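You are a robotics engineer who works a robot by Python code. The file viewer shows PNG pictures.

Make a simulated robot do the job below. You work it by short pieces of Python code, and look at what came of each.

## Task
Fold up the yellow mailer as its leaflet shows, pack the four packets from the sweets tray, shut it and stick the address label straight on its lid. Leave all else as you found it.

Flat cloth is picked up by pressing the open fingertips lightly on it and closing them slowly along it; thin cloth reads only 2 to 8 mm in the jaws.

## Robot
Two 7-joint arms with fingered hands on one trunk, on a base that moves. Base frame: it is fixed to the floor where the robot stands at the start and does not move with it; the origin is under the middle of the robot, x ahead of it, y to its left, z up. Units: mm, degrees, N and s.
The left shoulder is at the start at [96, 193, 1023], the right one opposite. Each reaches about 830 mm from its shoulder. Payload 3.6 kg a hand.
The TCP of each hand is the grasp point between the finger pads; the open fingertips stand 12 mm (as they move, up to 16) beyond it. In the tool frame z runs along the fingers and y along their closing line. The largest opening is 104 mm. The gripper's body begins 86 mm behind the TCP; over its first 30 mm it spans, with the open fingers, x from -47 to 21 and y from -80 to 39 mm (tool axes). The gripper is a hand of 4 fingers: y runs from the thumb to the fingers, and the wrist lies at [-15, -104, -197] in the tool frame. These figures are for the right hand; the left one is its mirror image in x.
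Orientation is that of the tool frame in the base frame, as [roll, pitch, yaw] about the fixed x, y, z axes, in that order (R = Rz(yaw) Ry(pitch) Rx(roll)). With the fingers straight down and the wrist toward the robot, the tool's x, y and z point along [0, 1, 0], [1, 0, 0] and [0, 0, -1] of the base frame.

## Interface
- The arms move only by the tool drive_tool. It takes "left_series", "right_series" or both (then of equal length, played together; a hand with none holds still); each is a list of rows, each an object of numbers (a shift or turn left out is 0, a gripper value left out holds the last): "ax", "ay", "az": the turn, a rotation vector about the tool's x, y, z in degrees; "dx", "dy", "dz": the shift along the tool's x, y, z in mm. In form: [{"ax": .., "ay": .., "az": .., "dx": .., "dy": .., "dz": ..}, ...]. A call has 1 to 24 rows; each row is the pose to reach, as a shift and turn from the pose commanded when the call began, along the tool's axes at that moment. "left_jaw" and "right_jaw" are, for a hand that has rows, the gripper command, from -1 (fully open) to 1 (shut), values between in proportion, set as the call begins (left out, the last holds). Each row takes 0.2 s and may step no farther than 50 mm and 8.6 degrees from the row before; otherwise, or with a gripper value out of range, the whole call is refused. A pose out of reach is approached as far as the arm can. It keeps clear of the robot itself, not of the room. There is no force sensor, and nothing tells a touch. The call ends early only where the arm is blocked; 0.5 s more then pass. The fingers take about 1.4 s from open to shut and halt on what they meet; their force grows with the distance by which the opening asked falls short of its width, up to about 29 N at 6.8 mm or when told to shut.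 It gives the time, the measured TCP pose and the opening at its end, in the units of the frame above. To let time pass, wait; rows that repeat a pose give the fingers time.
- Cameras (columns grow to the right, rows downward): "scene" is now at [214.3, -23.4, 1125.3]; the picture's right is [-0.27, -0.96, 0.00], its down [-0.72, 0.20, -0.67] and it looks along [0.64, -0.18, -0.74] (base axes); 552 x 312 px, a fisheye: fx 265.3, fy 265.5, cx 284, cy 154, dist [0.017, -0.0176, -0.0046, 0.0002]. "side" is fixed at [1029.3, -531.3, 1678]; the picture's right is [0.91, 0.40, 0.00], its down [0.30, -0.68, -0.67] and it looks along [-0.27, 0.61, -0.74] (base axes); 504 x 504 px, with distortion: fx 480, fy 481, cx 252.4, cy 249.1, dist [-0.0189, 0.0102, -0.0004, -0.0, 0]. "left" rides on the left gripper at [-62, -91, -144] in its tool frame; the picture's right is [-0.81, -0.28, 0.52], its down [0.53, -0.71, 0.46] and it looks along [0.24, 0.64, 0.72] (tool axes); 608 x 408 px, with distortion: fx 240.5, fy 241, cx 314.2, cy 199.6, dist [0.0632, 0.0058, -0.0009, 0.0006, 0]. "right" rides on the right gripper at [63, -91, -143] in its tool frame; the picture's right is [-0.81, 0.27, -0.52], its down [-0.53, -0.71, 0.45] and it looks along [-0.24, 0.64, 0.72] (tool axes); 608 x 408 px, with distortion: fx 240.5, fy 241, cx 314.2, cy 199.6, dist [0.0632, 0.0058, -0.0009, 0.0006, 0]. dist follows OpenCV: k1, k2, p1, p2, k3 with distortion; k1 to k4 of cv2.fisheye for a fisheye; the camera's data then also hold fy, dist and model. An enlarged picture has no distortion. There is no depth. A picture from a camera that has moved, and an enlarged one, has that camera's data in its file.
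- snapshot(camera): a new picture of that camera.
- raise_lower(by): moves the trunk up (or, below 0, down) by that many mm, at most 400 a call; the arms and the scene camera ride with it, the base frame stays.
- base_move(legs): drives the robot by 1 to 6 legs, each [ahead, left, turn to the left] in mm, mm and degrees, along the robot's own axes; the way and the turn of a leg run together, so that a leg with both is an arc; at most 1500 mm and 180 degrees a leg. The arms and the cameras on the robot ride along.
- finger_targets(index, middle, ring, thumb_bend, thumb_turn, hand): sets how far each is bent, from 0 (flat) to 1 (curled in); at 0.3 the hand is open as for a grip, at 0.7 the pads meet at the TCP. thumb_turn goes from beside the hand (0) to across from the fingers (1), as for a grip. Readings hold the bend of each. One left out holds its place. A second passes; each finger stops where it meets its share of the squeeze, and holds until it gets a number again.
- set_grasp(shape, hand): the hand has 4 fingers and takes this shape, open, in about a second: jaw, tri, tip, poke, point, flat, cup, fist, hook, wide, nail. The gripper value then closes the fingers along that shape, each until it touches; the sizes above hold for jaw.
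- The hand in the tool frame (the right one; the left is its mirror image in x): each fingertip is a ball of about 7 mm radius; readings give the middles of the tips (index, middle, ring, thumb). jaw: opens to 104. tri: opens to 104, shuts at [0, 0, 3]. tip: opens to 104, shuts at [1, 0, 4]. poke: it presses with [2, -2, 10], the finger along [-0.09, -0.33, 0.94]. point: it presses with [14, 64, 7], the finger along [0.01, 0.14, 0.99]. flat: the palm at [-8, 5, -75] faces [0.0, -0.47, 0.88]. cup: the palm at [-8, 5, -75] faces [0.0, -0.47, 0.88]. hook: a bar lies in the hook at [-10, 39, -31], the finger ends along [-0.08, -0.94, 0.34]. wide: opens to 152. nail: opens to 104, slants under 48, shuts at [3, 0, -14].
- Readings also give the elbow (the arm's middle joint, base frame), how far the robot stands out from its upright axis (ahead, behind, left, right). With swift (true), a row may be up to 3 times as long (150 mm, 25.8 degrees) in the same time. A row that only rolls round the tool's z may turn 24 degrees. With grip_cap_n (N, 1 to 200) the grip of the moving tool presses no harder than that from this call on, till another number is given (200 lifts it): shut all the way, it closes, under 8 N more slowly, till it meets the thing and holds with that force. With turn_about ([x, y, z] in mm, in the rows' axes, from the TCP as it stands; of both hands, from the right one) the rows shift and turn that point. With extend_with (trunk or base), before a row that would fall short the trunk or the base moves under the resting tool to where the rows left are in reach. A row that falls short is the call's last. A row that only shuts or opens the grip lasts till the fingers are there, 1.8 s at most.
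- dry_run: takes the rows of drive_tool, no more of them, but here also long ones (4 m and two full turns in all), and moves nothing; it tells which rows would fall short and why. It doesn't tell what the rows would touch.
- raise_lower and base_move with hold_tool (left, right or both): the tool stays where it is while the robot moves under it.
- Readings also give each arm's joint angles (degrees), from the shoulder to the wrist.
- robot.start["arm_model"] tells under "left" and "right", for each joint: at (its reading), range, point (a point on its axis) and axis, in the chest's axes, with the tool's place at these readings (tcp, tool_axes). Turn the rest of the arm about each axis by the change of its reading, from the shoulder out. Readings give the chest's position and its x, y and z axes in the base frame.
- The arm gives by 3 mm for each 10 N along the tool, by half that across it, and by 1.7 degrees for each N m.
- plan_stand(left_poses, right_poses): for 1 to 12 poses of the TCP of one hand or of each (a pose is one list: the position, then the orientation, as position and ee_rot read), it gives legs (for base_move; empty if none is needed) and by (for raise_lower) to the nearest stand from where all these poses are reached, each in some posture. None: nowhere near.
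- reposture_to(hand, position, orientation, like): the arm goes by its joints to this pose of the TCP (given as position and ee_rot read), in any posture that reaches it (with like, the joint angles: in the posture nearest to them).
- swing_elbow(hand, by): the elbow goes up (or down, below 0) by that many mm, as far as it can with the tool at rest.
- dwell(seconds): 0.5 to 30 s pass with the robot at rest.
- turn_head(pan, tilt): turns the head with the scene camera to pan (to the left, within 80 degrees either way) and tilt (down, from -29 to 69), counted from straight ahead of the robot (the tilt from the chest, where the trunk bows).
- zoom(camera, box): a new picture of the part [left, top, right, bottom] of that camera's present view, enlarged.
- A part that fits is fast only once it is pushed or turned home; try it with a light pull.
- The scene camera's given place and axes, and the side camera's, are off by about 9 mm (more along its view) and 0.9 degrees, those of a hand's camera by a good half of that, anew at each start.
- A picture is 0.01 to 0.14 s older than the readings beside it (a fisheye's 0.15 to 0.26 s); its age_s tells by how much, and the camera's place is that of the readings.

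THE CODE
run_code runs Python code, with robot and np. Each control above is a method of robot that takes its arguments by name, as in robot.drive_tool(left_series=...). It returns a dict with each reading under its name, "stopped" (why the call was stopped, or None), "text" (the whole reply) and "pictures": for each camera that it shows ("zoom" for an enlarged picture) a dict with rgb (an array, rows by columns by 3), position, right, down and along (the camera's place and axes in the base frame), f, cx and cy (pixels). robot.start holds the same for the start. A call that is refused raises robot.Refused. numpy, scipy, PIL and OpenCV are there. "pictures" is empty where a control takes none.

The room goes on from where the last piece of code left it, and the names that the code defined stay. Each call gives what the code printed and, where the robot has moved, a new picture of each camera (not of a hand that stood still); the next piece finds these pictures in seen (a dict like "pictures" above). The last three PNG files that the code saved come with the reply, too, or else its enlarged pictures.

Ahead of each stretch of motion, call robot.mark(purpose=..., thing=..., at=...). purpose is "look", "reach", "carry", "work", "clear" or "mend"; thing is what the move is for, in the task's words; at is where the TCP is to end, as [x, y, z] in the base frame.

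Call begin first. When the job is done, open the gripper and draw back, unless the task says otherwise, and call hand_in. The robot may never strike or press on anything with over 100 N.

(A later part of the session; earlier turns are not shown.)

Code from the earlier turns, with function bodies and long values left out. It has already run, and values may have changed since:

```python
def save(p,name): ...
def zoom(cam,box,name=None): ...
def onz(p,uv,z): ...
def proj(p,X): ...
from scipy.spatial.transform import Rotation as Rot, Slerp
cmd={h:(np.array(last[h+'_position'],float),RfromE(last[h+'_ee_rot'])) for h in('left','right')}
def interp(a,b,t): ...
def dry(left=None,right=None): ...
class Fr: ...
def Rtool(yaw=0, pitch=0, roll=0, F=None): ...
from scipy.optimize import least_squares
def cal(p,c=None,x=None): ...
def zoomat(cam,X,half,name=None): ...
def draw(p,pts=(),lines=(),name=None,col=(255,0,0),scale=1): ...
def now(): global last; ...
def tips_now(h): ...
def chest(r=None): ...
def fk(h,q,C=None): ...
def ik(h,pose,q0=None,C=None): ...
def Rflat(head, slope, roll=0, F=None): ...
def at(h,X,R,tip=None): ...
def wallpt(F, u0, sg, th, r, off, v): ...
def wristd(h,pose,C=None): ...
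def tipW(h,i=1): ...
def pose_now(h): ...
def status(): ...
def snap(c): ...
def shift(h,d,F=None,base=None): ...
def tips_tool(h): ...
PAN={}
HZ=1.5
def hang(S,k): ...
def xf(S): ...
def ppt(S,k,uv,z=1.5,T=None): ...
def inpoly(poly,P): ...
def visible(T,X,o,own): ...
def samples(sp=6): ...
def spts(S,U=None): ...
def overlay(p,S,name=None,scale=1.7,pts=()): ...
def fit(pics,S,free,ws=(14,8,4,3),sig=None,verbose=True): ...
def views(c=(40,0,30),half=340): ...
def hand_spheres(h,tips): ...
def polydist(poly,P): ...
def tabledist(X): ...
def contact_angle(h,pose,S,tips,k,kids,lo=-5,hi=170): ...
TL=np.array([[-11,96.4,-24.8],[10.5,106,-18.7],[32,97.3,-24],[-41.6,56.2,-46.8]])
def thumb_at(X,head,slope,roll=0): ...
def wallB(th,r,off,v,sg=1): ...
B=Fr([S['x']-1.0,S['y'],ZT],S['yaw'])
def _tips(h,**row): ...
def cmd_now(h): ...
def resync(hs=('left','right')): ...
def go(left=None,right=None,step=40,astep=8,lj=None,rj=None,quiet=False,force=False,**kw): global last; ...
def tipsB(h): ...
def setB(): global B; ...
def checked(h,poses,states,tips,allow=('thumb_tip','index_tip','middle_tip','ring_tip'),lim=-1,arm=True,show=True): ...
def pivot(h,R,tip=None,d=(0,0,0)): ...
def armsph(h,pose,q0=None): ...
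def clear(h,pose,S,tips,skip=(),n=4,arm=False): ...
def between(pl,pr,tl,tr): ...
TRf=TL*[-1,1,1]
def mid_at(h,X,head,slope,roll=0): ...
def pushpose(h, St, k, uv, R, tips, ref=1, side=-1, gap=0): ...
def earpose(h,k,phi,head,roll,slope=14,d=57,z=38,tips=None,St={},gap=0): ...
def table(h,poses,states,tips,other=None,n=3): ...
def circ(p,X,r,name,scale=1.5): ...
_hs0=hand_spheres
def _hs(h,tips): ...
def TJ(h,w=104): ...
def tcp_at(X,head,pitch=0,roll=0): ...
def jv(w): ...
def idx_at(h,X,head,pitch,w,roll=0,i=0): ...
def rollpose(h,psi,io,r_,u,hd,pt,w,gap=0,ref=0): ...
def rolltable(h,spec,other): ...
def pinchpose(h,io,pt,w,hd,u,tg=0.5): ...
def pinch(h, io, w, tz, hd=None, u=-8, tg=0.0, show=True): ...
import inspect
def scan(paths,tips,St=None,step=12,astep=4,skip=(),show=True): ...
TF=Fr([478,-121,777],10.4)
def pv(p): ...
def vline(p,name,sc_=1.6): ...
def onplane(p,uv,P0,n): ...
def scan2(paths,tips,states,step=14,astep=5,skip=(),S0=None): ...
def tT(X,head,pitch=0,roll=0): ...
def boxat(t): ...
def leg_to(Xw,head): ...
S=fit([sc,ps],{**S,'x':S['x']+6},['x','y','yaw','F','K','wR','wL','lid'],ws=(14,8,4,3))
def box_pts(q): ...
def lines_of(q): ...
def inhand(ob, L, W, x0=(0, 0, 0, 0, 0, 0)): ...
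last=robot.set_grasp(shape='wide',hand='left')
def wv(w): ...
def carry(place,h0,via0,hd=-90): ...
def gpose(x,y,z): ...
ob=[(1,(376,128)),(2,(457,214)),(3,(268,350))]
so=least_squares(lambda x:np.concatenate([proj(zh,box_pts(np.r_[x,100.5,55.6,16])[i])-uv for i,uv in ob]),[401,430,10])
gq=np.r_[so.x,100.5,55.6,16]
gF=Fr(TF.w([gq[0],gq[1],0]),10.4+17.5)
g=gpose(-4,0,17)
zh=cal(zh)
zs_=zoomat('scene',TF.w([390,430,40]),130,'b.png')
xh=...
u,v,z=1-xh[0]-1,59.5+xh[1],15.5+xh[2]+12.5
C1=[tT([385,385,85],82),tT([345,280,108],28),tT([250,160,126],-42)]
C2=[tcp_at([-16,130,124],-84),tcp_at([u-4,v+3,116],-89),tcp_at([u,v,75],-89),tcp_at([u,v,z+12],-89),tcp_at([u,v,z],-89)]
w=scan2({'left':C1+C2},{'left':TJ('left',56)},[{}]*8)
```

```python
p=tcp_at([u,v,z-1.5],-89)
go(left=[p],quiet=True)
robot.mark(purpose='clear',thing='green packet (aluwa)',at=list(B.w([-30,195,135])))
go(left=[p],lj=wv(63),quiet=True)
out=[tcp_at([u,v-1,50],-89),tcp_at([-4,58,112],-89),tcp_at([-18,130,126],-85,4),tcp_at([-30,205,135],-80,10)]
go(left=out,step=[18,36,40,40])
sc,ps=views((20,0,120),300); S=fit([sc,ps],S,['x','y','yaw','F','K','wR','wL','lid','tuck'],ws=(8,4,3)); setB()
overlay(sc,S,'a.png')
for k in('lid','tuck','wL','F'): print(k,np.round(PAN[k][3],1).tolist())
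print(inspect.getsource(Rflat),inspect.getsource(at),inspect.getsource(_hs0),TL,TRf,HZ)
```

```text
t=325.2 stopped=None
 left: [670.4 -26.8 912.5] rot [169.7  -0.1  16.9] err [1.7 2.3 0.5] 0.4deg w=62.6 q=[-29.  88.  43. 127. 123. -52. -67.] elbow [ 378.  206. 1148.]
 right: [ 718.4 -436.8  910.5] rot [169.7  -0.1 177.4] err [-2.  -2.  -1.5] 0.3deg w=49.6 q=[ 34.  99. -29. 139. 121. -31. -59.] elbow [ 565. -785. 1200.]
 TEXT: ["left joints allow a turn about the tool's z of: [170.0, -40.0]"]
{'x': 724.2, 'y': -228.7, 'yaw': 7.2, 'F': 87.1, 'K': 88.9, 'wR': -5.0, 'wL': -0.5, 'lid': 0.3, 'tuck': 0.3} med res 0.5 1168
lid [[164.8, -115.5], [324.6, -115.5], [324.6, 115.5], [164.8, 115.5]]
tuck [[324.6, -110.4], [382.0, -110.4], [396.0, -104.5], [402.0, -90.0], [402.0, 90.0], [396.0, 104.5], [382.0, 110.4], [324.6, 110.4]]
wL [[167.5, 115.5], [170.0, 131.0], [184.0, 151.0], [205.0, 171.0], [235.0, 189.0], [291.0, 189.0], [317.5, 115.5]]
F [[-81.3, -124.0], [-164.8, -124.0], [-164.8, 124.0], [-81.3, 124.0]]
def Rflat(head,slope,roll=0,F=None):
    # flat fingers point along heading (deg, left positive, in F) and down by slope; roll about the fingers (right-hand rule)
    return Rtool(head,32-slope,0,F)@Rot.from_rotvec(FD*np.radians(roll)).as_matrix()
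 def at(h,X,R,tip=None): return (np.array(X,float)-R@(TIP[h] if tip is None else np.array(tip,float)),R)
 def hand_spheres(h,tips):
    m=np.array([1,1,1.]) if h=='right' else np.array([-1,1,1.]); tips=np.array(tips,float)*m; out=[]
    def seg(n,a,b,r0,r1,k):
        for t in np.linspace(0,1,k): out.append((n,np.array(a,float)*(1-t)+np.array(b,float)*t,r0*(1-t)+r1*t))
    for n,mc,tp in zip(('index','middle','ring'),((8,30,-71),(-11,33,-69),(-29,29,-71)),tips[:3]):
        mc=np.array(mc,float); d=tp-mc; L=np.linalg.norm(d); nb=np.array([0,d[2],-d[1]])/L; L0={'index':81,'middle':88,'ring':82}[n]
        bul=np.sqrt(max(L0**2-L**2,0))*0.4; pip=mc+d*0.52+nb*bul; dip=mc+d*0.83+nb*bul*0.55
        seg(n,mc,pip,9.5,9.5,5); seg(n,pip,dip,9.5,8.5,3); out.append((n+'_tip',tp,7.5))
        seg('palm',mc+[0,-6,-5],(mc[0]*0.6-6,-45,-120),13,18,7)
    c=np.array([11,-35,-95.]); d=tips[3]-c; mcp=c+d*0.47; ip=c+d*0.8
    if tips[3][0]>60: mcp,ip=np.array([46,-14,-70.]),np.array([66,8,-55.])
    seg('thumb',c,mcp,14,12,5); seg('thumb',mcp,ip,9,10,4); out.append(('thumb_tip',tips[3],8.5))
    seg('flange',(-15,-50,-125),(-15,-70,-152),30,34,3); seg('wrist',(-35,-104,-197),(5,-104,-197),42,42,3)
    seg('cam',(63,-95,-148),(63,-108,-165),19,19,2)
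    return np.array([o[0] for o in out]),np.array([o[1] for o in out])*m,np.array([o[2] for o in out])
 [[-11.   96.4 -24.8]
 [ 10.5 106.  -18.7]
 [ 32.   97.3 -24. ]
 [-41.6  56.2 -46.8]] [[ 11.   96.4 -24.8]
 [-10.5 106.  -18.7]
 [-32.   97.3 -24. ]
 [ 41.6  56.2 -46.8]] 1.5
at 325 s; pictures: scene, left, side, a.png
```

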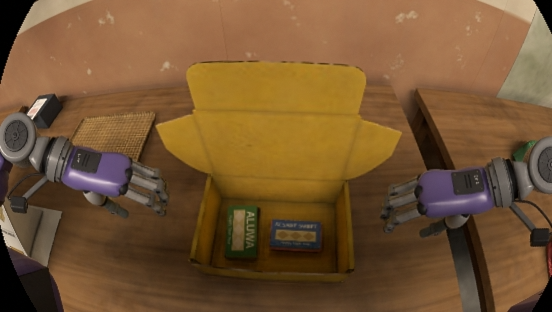

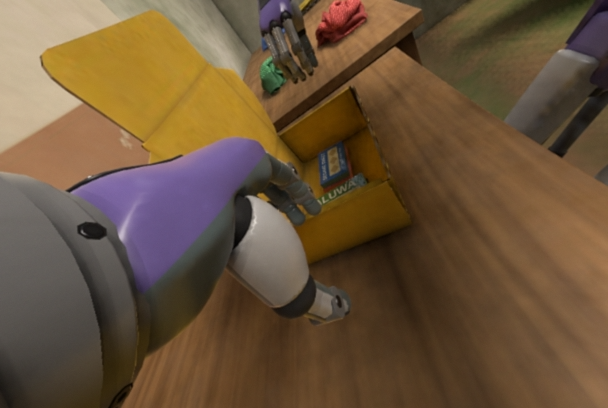

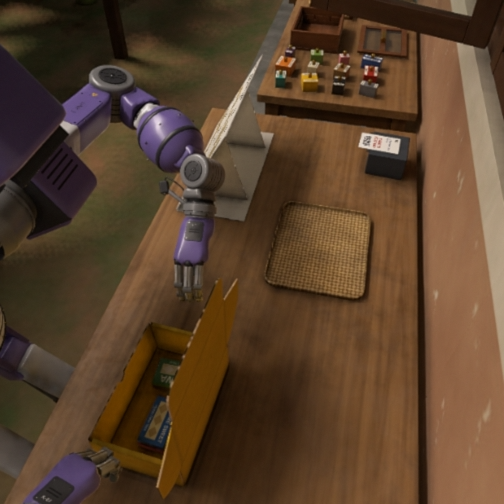

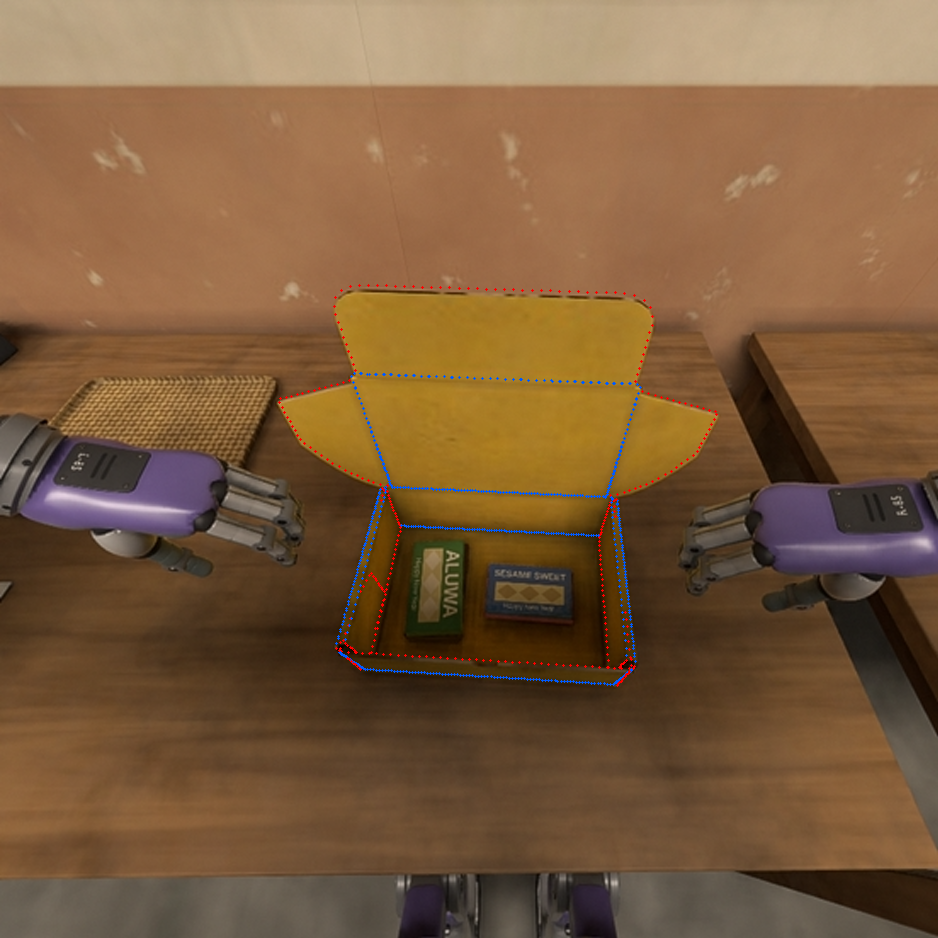

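```python
tgt=B.w([-505,0,0]); leg=leg_to(tgt,S['yaw']); print(leg,TF.l(tgt))
robot.mark(purpose='reach',thing='tuck flap of the mailer',at=list(B.w([81,5,300])))
last=robot.base_move(legs=[leg]); print(last['text']); resync()
sc,ps=views((20,0,120),300); S2=fit([sc,ps],S,['x','y','yaw','F','K','wR','wL','lid','tuck'],ws=(8,4,3))
overlay(sc,S2,'a.png'); overlay(ps,S2,'b.png'); print(B.l(cmd['left'][0]),B.l(cmd['right'][0]))
```

```text
[-152.0112882275091, 41.11808782571391, -3.2936617080410757] [-281.5 -122.3    0. ]
time: 327.0
left_position: [531.8, -24.3, 911.0]
left_ee_rot: [169.8, -0.2, 13.8]
left_gripper_width: 62.6
left_shape: wide
left_bend: [0.46, 0.46, 0.46, 0.46, 1.0]
left_fingertips: [[-6.2, 38.4, 4.5], [11.2, 39.0, 4.1], [26.8, 39.4, -0.3], [-0.4, -40.1, 2.5]]
left_joint angles: [-29.3, 87.8, 42.8, 126.8, 123.3, -51.6, -66.9]
left_elbow: [253.0, 226.1, 1148.0]
right_position: [555.9, -436.6, 910.5]
right_ee_rot: [170.0, -0.1, 174.2]
right_gripper_width: 49.6
right_shape: jaw
right_bend: [0.51, 0.51, 0.51, 0.51, 1.0]
right_fingertips: [[5.2, 32.5, 3.6], [-11.1, 31.5, 4.2], [-26.9, 32.0, 0.4], [-0.2, -32.7, 3.5]]
right_joint angles: [33.7, 99.5, -28.7, 138.7, 121.1, -31.4, -58.7]
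right_elbow: [382.3, -774.8, 1201.2]
trunk travel left (down, up): [-396.0, 140.0]
robot x, y, heading: [227.0, -291.2, 7.0]
stands out: [384.0, 260.0, 572.0, 574.0]
chest position: [280.8, -281.4, 1171.1]
chest axes: [[0.8714, 0.11, -0.4781], [-0.1254, 0.9921, -0.0003], [0.4743, 0.0602, 0.8783]]
head pan, tilt: [0.1, 52.0]
{'x': 723.9, 'y': -228.4, 'yaw': 7.0, 'F': 86.9, 'K': 88.5, 'wR': -5.7, 'wL': 0.1, 'lid': 0.9, 'tuck': 0.2} med res 0.51 1279
[-165.6  225.7  134.1] [-193.6 -185.3  133.2]
at 327 s; pictures: scene, right, left, side, a.png, b.png
```

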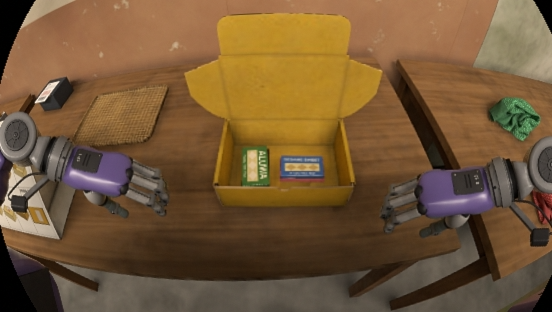

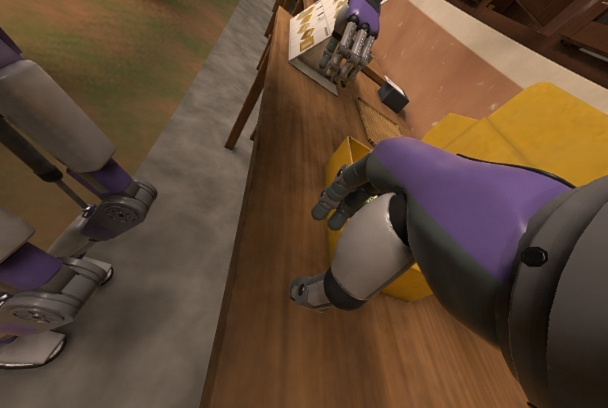

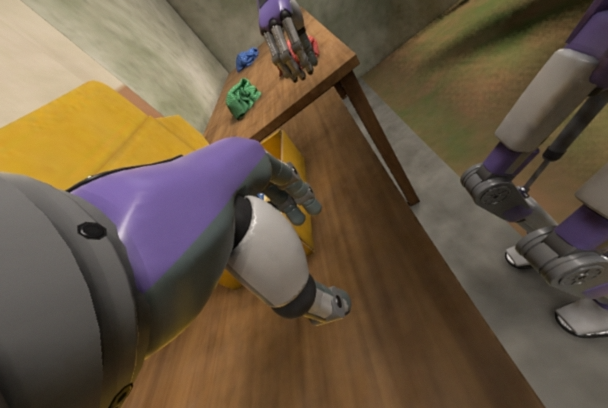

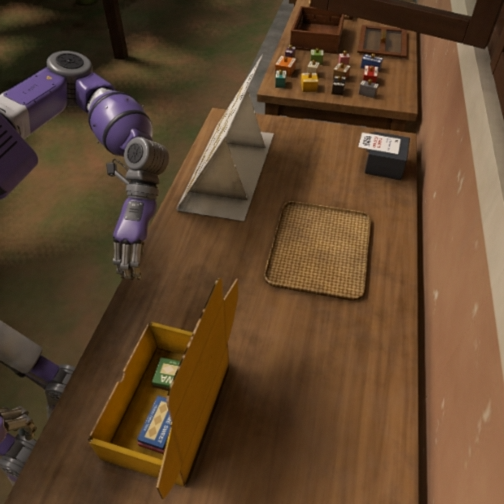

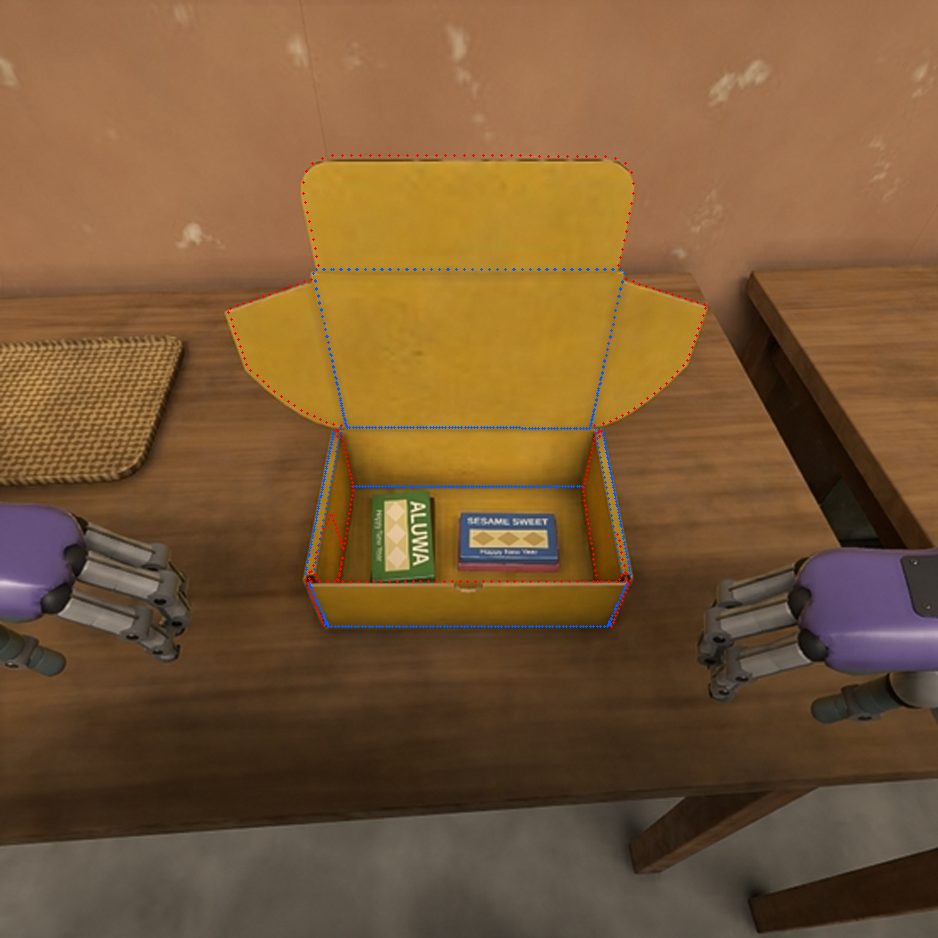

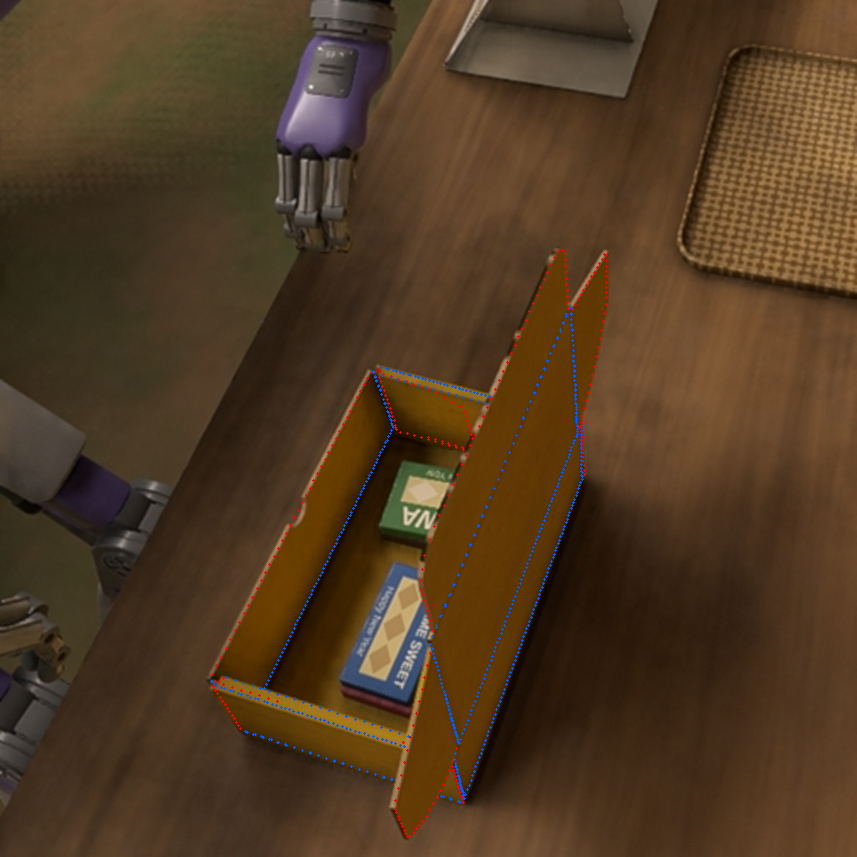

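```python
S.update(S2); setB()
def pp(St,k,uv,z=1.5):
    R_,t_=xf({**S,**St})[k]; return R_@np.r_[uv,z]+t_
def tuckpose(tau,pitch,r=54,v=5,St={}):
    return at('right',pp({**St,'tuck':tau},'tuck',(324.6+r,v)),Rtool(0,pitch,0,B),(0,0,3.5))
def Rwing(h,gam,tilt=0):
    s=1 if h=='left' else -1; g=np.radians(gam); z=np.array([np.sin(g),-s*np.cos(g),0]); y=np.array([np.cos(g),s*np.sin(g),0])
    return Rot.from_euler('z',B.yaw,degrees=True).as_matrix()@Rot.from_euler('y',tilt,degrees=True).as_matrix()@np.stack([np.cross(y,z),y,z],1)
def wingpose(h,phi,theta,gam,tilt=0,s_=116,t_=55):
    n='L' if h=='left' else 'R'; s=1 if h=='left' else -1
    return at(h,pp({'lid':theta,'w'+n:phi},'w'+n,(164.8+s_,s*(115.5+t_))),Rwing(h,gam,tilt),(0,0,3.5))
tk=[(0,30),(14,38),(30,48),(48,60),(66,72),(84,83),(98,90),(108,94)]
TK=[tuckpose(*a) for a in tk]; print(B.l(TK[0][0]))
for a,p in zip(tk,TK):
    q,e=ik('right',p); print(a,np.round(B.l(p[0])),clear('right',p,{**S,'tuck':a[0]},TJ('right',3),arm=True,n=3),round(wristd('right',p)[1]),np.round(q))
up=lambda p,d:(p[0]+B.w(d)-B.w([0,0,0]),p[1])
Ra=[tcp_at([-110,-130,230],50,22),tcp_at([-10,-30,325],12,30),up(TK[0],[-8,0,28]),TK[0]]
WL0=wingpose('left',0,S['lid'],30); WR0=wingpose('right',S['wR'],S['lid'],30)
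Lpre=up(WL0,[-25,52,0])
La=[interp(cmd['left'],Lpre,t) for t in(0.3,0.7,0.9,1)]
print(scan2({'left':La,'right':Ra},{'left':TJ('left',50),'right':TJ('right',56)},[{}]*4))
dry(La+[Lpre]*8,Ra+TK)
for h in('left','right'):
  for phi,th,gam,tl in((0,1,30,0),(45,1,55,0),(96,1,76,0),(96,22,76,0),(94,46,76,0),(94,46,76,-12),(94,46,76,12)):
    p=wingpose(h,phi,th,gam,tl); q,e=ik(h,p); print(h,phi,th,gam,tl,np.round(B.l(p[0])),clear(h,p,{**S,'tuck':68,'lid':th,'wL':phi,'wR':phi},TJ(h,3),arm=True,n=4),round(wristd(h,p)[1]),np.round(B.l(wristd(h,p)[0])))
```

```text
[ 83.9   5.  301.8]
(0, 30) [ 84.   5. 302.] [(-2.4, 'tuck', 'ring_tip'), (40.1, 'lid', 'thumb_tip'), (107.1, 'wR', 'ring_tip')] 372 [  84.    8.  -45.  115.   -3. -101.   45.]
(14, 38) [ 70.   5. 300.] [(-1.7, 'tuck', 'ring_tip'), (41.1, 'lid', 'thumb_tip'), (98.5, 'F', 'upper')] 346 [ 73.   4. -42. 121. -17. -95.  38.]
(30, 48) [ 56.   5. 294.] [(-1.0, 'tuck', 'ring_tip'), (42.1, 'lid', 'thumb_tip'), (106.1, 'wR', 'ring_tip')] 325 [  72.   13.  -53.  126.  155.   90. -130.]
(48, 60) [ 42.   5. 283.] [(-0.7, 'tuck', 'thumb_tip'), (43.1, 'lid', 'thumb_tip'), (72.9, 'table', 'upper')] 321 [  56.   10.  -50.  127.  134.   72. -132.]
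(66, 72) [ 33.   5. 268.] [(-0.5, 'tuck', 'thumb_tip'), (44.1, 'lid', 'thumb_tip'), (97.1, 'table', 'upper')] 339 [  41.    7.  -45.  123.  111.   50. -121.]
(84, 83) [ 28.   5. 251.] [(-0.5, 'tuck', 'middle_tip'), (44.7, 'lid', 'middle_tip'), (74.2, 'table', 'forearm')] 373 [ 35.   6. -43. 115.  82.  42. -95.]
(98, 90) [ 28.   5. 238.] [(-0.7, 'tuck', 'middle_tip'), (43.7, 'lid', 'middle_tip'), (46.8, 'F', 'cam')] 404 [ 39.  11. -48. 107.  70.  50. -79.]
(108, 94) [ 30.   5. 228.] [(-1.9, 'tuck', 'thumb'), (25.4, 'F', 'cam'), (35.9, 'table', 'forearm')] 424 [ 41.  12. -50. 102.  64.  55. -72.]
0 l [137.  80. 154.] [(87.1, 'leaflet', 'wrist'), (88.5, 'sL', 'ring_tip'), (89.7, 'pL', 'ring_tip'), (89.8, 'F', 'ring_tip')] 395
0 r [ 105. -273.  230.] [(83.6, 'F', 'ring_tip'), (84.6, 'sR', 'ring_tip'), (85.0, 'eFR', 'ring_tip'), (87.4, 'pR', 'ring_tip')] 234
   between (289.1, 'index_tip', 'index_tip')
1 l [227.  75. 181.] [(59.2, 'wL', 'middle_tip'), (70.4, 'leaflet', 'wrist'), (99.6, 'pL', 'middle_tip'), (99.6, 'sL', 'middle_tip')] 416
1 r [ 211. -179.  325.] [(51.4, 'tuck', 'ring_tip'), (96.9, 'lid', 'ring_tip'), (108.7, 'wR', 'ring_tip'), (131.4, 'F', 'thumb_tip')] 266
   between (258.4, 'index_tip', 'index_tip')
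2 l [271.  73. 194.] [(35.5, 'wL', 'index_tip'), (88.8, 'leaflet', 'wrist'), (106.1, 'lid', 'index_tip'), (114.6, 'pL', 'thumb_tip')] 400
2 r [ 298. -150.  330.] [(8.3, 'tuck', 'middle_tip'), (63.8, 'lid', 'thumb_tip'), (122.3, 'wR', 'ring_tip'), (126.4, 'wL', 'thumb_tip')] 369
   between (222.7, 'thumb_tip', 'thumb_tip')
3 l [294.  72. 201.] [(35.0, 'wL', 'index_tip'), (94.2, 'lid', 'thumb_tip'), (107.3, 'tuck', 'thumb_tip'), (120.7, 'leaflet', 'forearm')] 389
3 r [ 306. -150.  302.] [(17.9, 'tuck', 'index'), (36.3, 'lid', 'thumb_tip'), (112.1, 'wL', 'thumb_tip'), (117.1, 'wR', 'ring_tip')] 372
   between (199.4, 'thumb_tip', 'thumb_tip')
{'left': 35.0, 'right': 8.3}
right hand would fall short: row 1, 2, 3, 4, 5, 6, 7, 8, 9, 10, 11, 12 (row 1: joint 4 at its end (1 is at the shoulder); short by 36.0 mm and 8.0 degrees; another posture of the arm reaches the last pose; with extend_with the robot looks for a place from which the rows are in reach)
left fingertips at the last pose, as now bent (base frame): [[787.0, 22.0, 984.0], [788.0, 23.0, 967.0], [785.0, 26.0, 951.0], [724.0, -24.0, 978.0]]
right fingertips at the last pose, as now bent (base frame): [[754.0, -214.0, 1038.0], [756.0, -231.0, 1038.0], [754.0, -247.0, 1037.0], [758.0, -219.0, 973.0]]
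left 0 1 30 0 [ 83. 174. 201.] [(-2.1, 'wL', 'ring_tip'), (41.2, 'lid', 'thumb_tip'), (61.3, 'tuck', 'thumb_tip'), (93.7, 'sL', 'ring_tip')] 392 [-106.  292.  186.]
left 45 1 55 0 [ 43. 156. 201.] [(-0.6, 'wL', 'thumb_tip'), (44.5, 'lid', 'thumb_tip'), (57.9, 'tuck', 'thumb_tip'), (85.2, 'table', 'forearm')] 320 [-178.  184.  186.]
left 96 1 76 0 [ 26. 111. 201.] [(-2.8, 'wL', 'thumb'), (42.7, 'lid', 'middle_tip'), (45.9, 'tuck', 'index_tip'), (72.3, 'F', 'flange')] 339 [-190.   57.  186.]
left 96 22 76 0 [-12. 111. 174.] [(-3.8, 'wL', 'thumb'), (40.9, 'lid', 'index_tip'), (45.5, 'tuck', 'thumb'), (48.0, 'sL', 'palm')] 331 [-228.   57.  159.]
left 94 46 76 0 [-40. 113. 129.] [(-1.4, 'wL', 'index_tip'), (7.8, 'pL', 'ring_tip'), (7.9, 'iL', 'ring_tip'), (8.2, 'sL', 'ring')] 348 [-257.   59.  114.]
left 94 46 76 -12 [-40. 113. 129.] [(-2.6, 'wL', 'thumb'), (7.3, 'pL', 'ring'), (7.3, 'sL', 'ring'), (8.3, 'iL', 'ring_tip')] 388 [-249.   59.   69.]
left 94 46 76 12 [-40. 113. 130.] [(-1.4, 'wL', 'index_tip'), (7.2, 'tuck', 'thumb'), (8.5, 'pL', 'ring_tip'), (8.6, 'iL', 'ring_tip')] 314 [-255.   59.  160.]
right 0 1 30 0 [  83. -174.  201.] [(-2.1, 'wR', 'ring_tip'), (41.2, 'lid', 'thumb_tip'), (61.3, 'tuck', 'thumb_tip'), (93.7, 'sR', 'ring_tip')] 391 [-106. -292.  186.]
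right 45 1 55 0 [  43. -156.  201.] [(-0.6, 'wR', 'thumb_tip'), (44.5, 'lid', 'thumb_tip'), (57.9, 'tuck', 'thumb_tip'), (86.1, 'sR', 'flange')] 319 [-178. -184.  186.]
right 96 1 76 0 [  26. -111.  201.] [(-2.8, 'wR', 'thumb'), (42.7, 'lid', 'middle_tip'), (45.9, 'tuck', 'index_tip'), (72.3, 'F', 'flange')] 337 [-190.  -57.  186.]
right 96 22 76 0 [ -12. -111.  174.] [(-3.8, 'wR', 'thumb'), (40.9, 'lid', 'index_tip'), (45.5, 'tuck', 'thumb'), (48.0, 'sR', 'palm')] 330 [-228.  -57.  159.]
right 94 46 76 0 [ -40. -113.  129.] [(-1.4, 'wR', 'index_tip'), (7.8, 'pR', 'ring_tip'), (7.9, 'iR', 'ring_tip'), (8.2, 'sR', 'ring')] 346 [-257.  -59.  114.]
right 94 46 76 -12 [ -40. -113.  129.] [(-2.6, 'wR', 'thumb'), (7.3, 'pR', 'ring'), (7.3, 'sR', 'ring'), (8.3, 'iR', 'ring_tip')] 386 [-249.  -59.   69.]
right 94 46 76 12 [ -40. -113.  130.] [(-1.4, 'wR', 'index_tip'), (7.2, 'tuck', 'thumb'), (8.5, 'pR', 'ring_tip'), (8.6, 'iR', 'ring_tip')] 313 [-255.  -59.  160.]
at 327 s; pictures: scene, side
```

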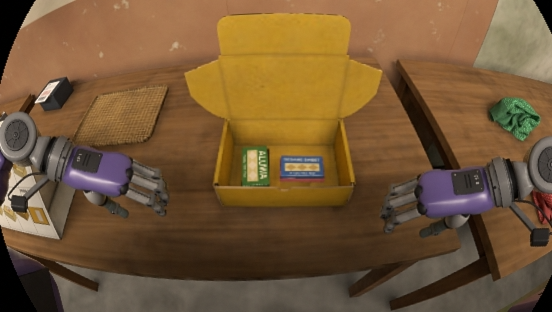

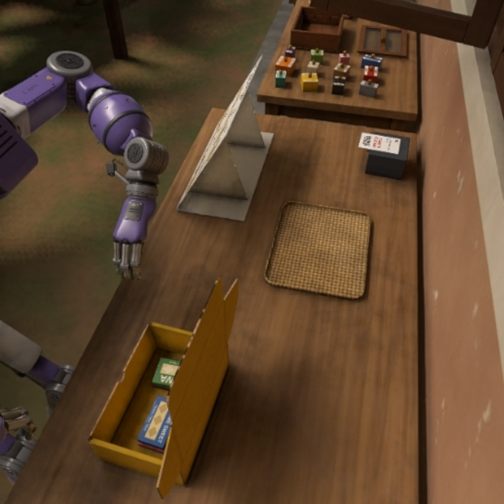

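```python
Ra=[tcp_at([-70,-150,165],62,16),tcp_at([5,-85,255],30,28),tcp_at([25,-25,328],8,30),up(TK[0],[-6,0,30]),TK[0]]
La=[interp(cmd['left'],Lpre,t) for t in(0.25,0.55,0.8,0.95,1)]
print(scan2({'left':La,'right':Ra},{'left':TJ('left',50),'right':TJ('right',56)},[{}]*5))
dry(La+[Lpre]*8,Ra+TK)
# the wing run, from the present left posture
WLs=[wingpose('left',phi,th,gam,0,t_=57) for phi,th,gam in((0,1,30),(20,1,42),(45,1,55),(72,1,66),(98,1,74),(98,22,74),(96,46,74))]
dry(left=La+WLs);
```

```text
0 l [126.  81. 151.] [(88.5, 'sL', 'ring_tip'), (89.7, 'pL', 'ring_tip'), (89.8, 'F', 'ring_tip'), (91.2, 'eFL', 'ring_tip')] 386
0 r [ 144. -296.  165.] [(60.7, 'sR', 'middle_tip'), (61.0, 'F', 'middle_tip'), (61.5, 'pR', 'middle_tip'), (62.7, 'iR', 'middle_tip')] 321
   between (297.8, 'index_tip', 'index')
1 l [193.  77. 171.] [(70.5, 'leaflet', 'wrist'), (81.9, 'wL', 'ring'), (95.3, 'pL', 'middle_tip'), (95.3, 'sL', 'middle_tip')] 418
1 r [ 222. -235.  255.] [(28.2, 'tuck', 'ring'), (35.4, 'lid', 'ring_tip'), (44.0, 'wR', 'ring_tip'), (76.4, 'pR', 'thumb_tip')] 281
   between (271.7, 'index_tip', 'index_tip')
2 l [249.  74. 188.] [(44.5, 'wL', 'middle_tip'), (72.8, 'leaflet', 'wrist'), (106.7, 'lid', 'index_tip'), (112.8, 'pL', 'thumb_tip')] 409
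2 r [ 246. -176.  328.] [(18.5, 'tuck', 'ring_tip'), (40.3, 'lid', 'ring_tip'), (53.0, 'wR', 'ring_tip'), (143.6, 'table', 'upper')] 302
   between (258.5, 'thumb_tip', 'thumb_tip')
3 l [283.  72. 198.] [(35.0, 'wL', 'index_tip'), (102.5, 'lid', 'thumb_tip'), (107.8, 'leaflet', 'wrist'), (117.2, 'tuck', 'thumb_tip')] 394
3 r [ 300. -150.  332.] [(9.9, 'tuck', 'middle_tip'), (64.5, 'lid', 'thumb_tip'), (120.4, 'wR', 'ring_tip'), (126.9, 'wL', 'thumb_tip')] 371
   between (217.4, 'thumb_tip', 'thumb_tip')
4 l [294.  72. 201.] [(35.7, 'wL', 'index_tip'), (94.2, 'lid', 'thumb_tip'), (107.3, 'tuck', 'thumb_tip'), (124.5, 'leaflet', 'forearm')] 389
4 r [ 306. -150.  302.] [(17.9, 'tuck', 'index'), (36.3, 'lid', 'thumb_tip'), (112.1, 'wL', 'thumb_tip'), (117.1, 'wR', 'ring_tip')] 372
   between (199.4, 'thumb_tip', 'thumb_tip')
{'left': 35.0, 'right': 9.9}
every row is in reach
left fingertips at the last pose, as now bent (base frame): [[787.0, 22.0, 984.0], [788.0, 23.0, 967.0], [785.0, 26.0, 951.0], [724.0, -24.0, 978.0]]
right fingertips at the last pose, as now bent (base frame): [[754.0, -214.0, 1038.0], [756.0, -231.0, 1038.0], [754.0, -247.0, 1037.0], [758.0, -219.0, 973.0]]
every row is in reach
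left fingertips at the last pose, as now bent (base frame): [[679.0, -87.0, 911.0], [679.0, -86.0, 894.0], [675.0, -85.0, 878.0], [666.0, -164.0, 905.0]]
at 327 s; pictures: scene, side
```

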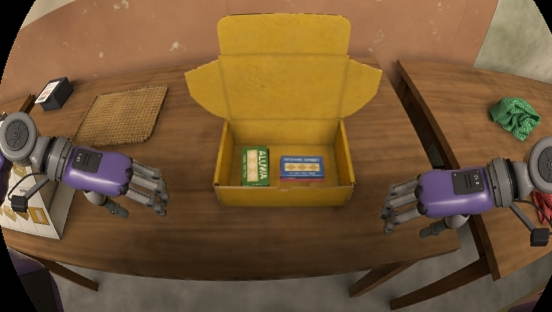

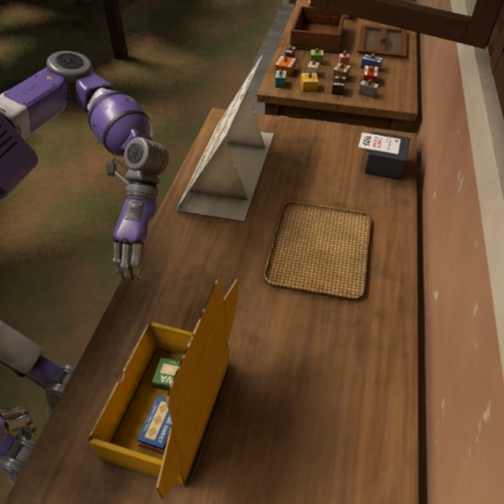

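```python
robot.mark(purpose='reach',thing='tuck flap of the mailer',at=list(TK[0][0]))
go(left=La,right=Ra,lj=wv(50),rj=jv(56),step=[42,42,36,28,15],quiet=True)
print(tipsB('right'))
go(right=[TK[0]],rj=1,grip_cap_n=15); print(tipsB('right'))
sc,ps=views((40,0,200),220); S2=fit([sc,ps],S,['x','y','yaw','K','lid','tuck'],ws=(8,4,3))
overlay(ps,S2,'b.png',scale=1.4); status()
```

```text
[[115.2  10.9 314.9]
 [115.2  -6.2 314.8]
 [114.3 -22.2 318.7]
 [ 53.1   4.4 279.6]]
t=336.5 stopped=None
 left: [754.8   3.  979.3] rot [68.  89.8 14.9] err [0.8 0.5 1.3] 0.2deg w=50.8 q=[ 26.  36.   3. 111.  79. -20.  50.] elbow [266.  92. 907.]
 right: [ 807.9 -213.6 1078.6] rot [150.1   0.   97.3] err [ 1.4 -0.4 -0.2] 0.4deg w=0.9 q=[  89.   13.  -51.  115.    3. -101.   53.] elbow [ 604. -489. 1028.]
 TEXT: ["right joints allow a turn about the tool's z of: [60.0, -230.0]"]
[[ 89.4   8.7 300.5]
 [ 88.7  -6.4 298.4]
 [ 88.7 -23.5 303.4]
 [ 75.8   4.2 292.5]]
{'x': 724.9, 'y': -228.8, 'yaw': 6.9, 'K': 88.5, 'lid': -0.3, 'tuck': 2.7} med res 0.52 1122
left pos [754.5   0.5 979.6] err [ 0.5 -2.   1.6] rot err [ 0.1 -0.1  0.2] tip err [ 0.4 -1.8  2. ]
right pos [ 806.1 -214.2 1077.3] err [-0.4 -1.  -1.5] rot err [0.1 0.2 0.2] tip err [-0.1 -0.7 -1.9]
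at 337 s; pictures: scene, right, left, side, b.png
```

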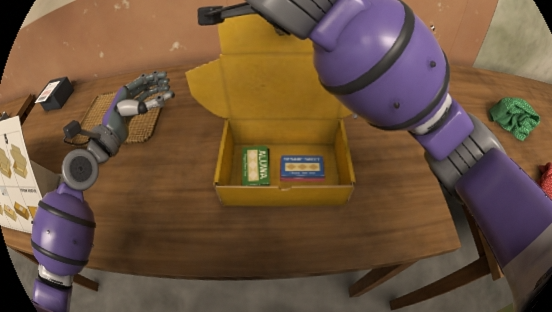

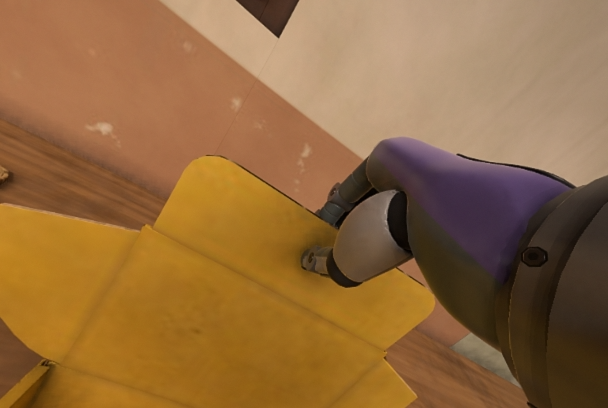

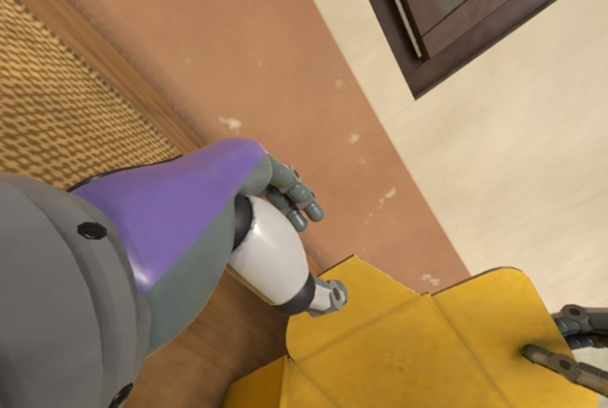

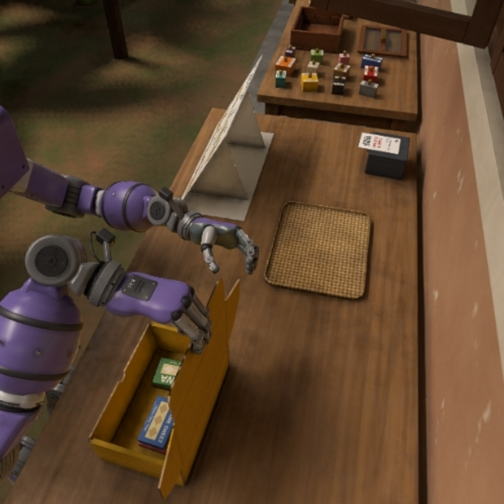

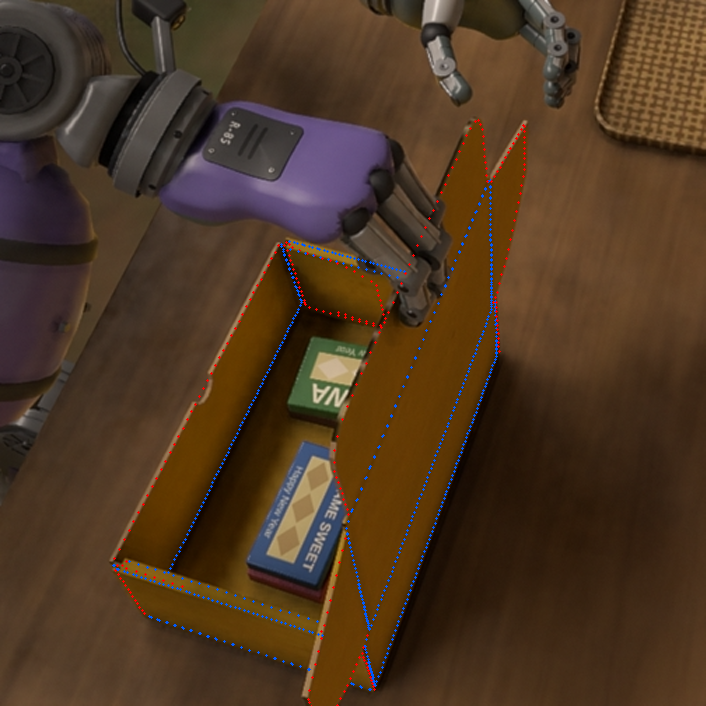

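```python
tk=[(10,41),(24,52),(38,60),(52,67),(66,74),(84,83),(98,90),(108,94)]
TK=[tuckpose(*a,r=53) for a in tk]
robot.mark(purpose='work',thing='tuck flap of the mailer',at=list(TK[-1][0]))
go(right=TK[:4],step=10,astep=6); print(tipsB('right'))
sc,ps=views((40,0,200),220); pl=snap('left'); S2=fit([sc,ps,pl],{**S,'tuck':50},['x','y','yaw','K','lid','tuck'],ws=(20,14,8,4,3))
overlay(ps,S2,'b.png',scale=1.4); overlay(pl,S2,'c.png',scale=1.4); status()
```

```text
t=338.6 stopped=None
 left: [754.6   2.9 979. ] rot [74.9 89.7 21.8] err [0.6 0.4 1. ] 0.3deg w=50.8 q=[ 26.  36.   2. 110.  79. -20.  50.] elbow [270.  93. 907.]
 right: [ 760.6 -217.6 1062.9] rot [112.5  -0.1  97.4] err [-2.8  0.9  6.7] 0.7deg w=0.4 q=[ 76.  24. -74. 126. -48. -86.  73.] elbow [ 557. -544.  969.]
 TEXT: ["right joints allow a turn about the tool's z of: [100.0, -230.0]"]
[[ 41.3  11.  288.4]
 [ 41.3  -7.1 287.3]
 [ 39.5 -23.  291.2]
 [ 34.7   4.8 276.3]]
{'x': 733.2, 'y': -226.7, 'yaw': 5.3, 'K': 88.8, 'lid': 7.6, 'tuck': 34.8} med res 0.54 899
left pos [754.3   0.4 979.4] err [ 0.3 -2.1  1.4] rot err [ 0.1 -0.2  0.2] tip err [ 0.1 -1.9  1.8]
right pos [ 759.  -218.9 1061.5] err [-4.4 -0.4  5.3] rot err [ 0.3 -0.6  0.6] tip err [-5.4 -0.7  5.5]
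at 339 s; pictures: scene, right, side, b.png, c.png
```

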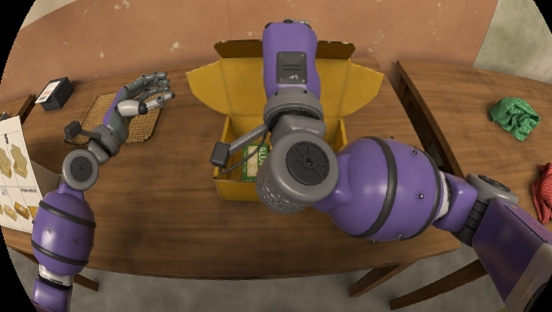

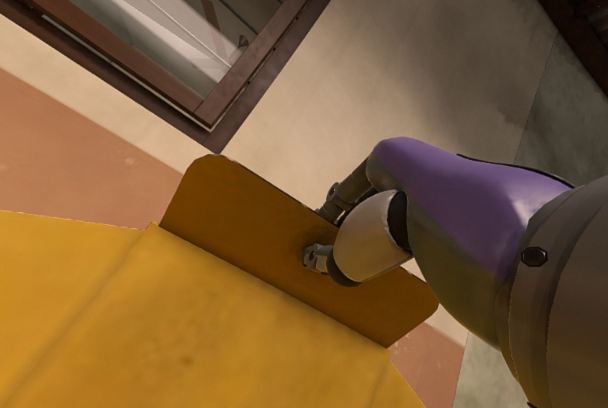

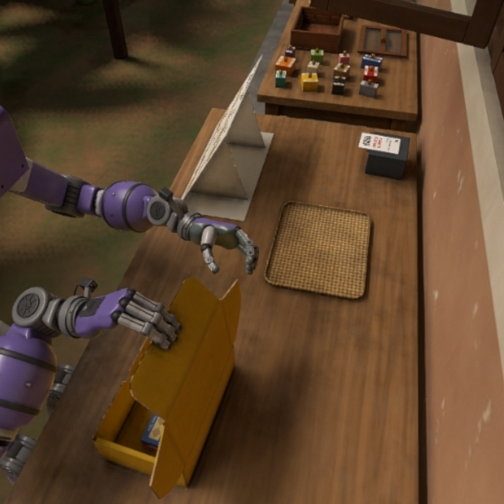

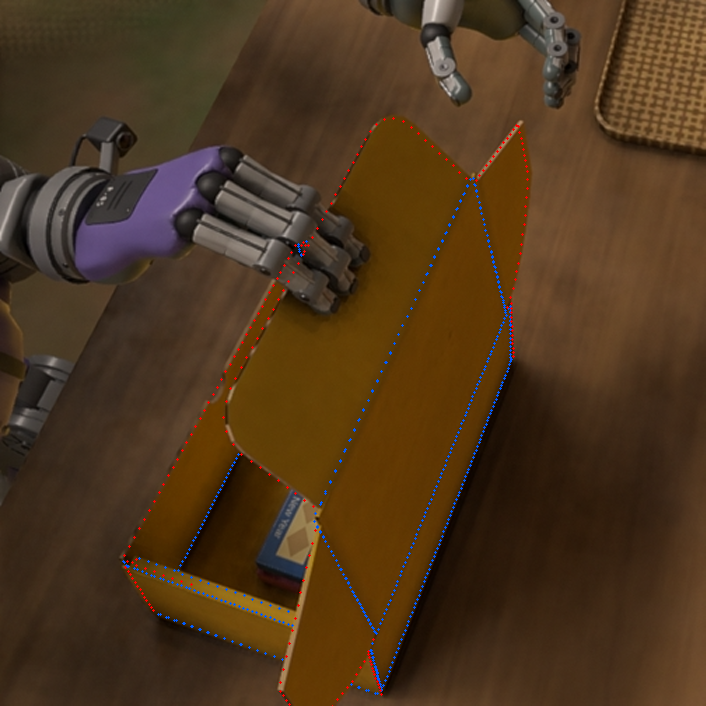

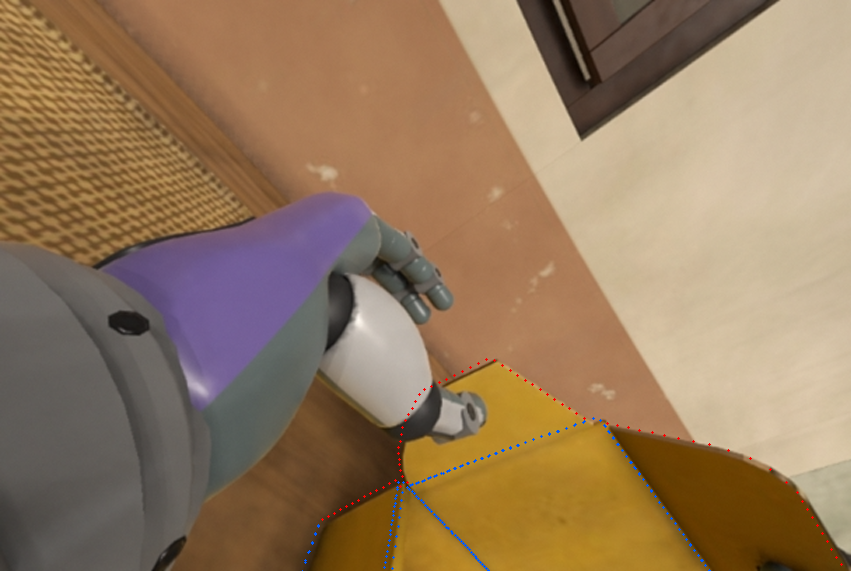

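```python
S.update({k:S2[k] for k in('x','y','yaw','K')}); setB(); print(B.l(cmd['right'][0]))
v0=B.l(cmd['right'][0])[1]
tk=[(56,70,5),(70,77,4),(86,85,3),(100,91,2),(110,95,2)]
TK=[tuckpose(a,b,r=52.5,v=v0,St={'lid':c}) for a,b,c in tk]; print([np.round(B.l(p[0])) for p in TK])
go(right=TK,step=10,astep=6); print(tipsB('right'))
sc,ps=views((40,0,200),220); pl=snap('left'); S2=fit([sc,ps,pl],{**S,'tuck':102,'lid':3},['x','y','yaw','K','lid','tuck'],ws=(20,14,8,4,3))
overlay(ps,S2,'b.png',scale=1.4); overlay(pl,S2,'c.png',scale=1.4); status()
```

```text
[ 30.8   5.4 279.2]
[array([ 24.,   5., 272.]), array([ 22.,   5., 261.]), array([ 22.,   5., 247.]), array([ 26.,   5., 235.]), array([ 28.,   5., 226.])]
t=340.9 stopped=None
 left: [754.9   3.  979. ] rot [74.9 89.7 21.8] err [0.9 0.5 1. ] 0.3deg w=50.8 q=[ 26.  36.   2. 110.  79. -20.  50.] elbow [271.  93. 908.]
 right: [ 760.7 -218.9 1007.8] rot [84.3  0.1 95.6] err [ 0.  -0.1  5. ] 0.8deg w=0.3 q=[ 71.  22. -87.  98. -89. -88. 102.] elbow [ 536. -531.  948.]
 TEXT: ["right joints allow a turn about the tool's z of: [120.0, -250.0]"]
[[ 28.6  11.1 232.4]
 [ 28.2  -5.9 233.4]
 [ 24.8 -21.7 232.3]
 [ 30.4   6.  219.4]]
{'x': 733.3, 'y': -226.5, 'yaw': 5.3, 'K': 88.7, 'lid': 2.3, 'tuck': 108.1} med res 0.52 1218
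left pos [754.6   0.4 979.5] err [ 0.6 -2.1  1.5] rot err [ 0.1 -0.2  0.2] tip err [ 0.4 -1.9  1.9]
right pos [ 758.4 -218.7 1005.1] err [-2.2  0.   2.3] rot err [ 0.  -1.   0.5] tip err [-3.8 -0.3  1.9]
at 341 s; pictures: scene, right, side, b.png, c.png
```

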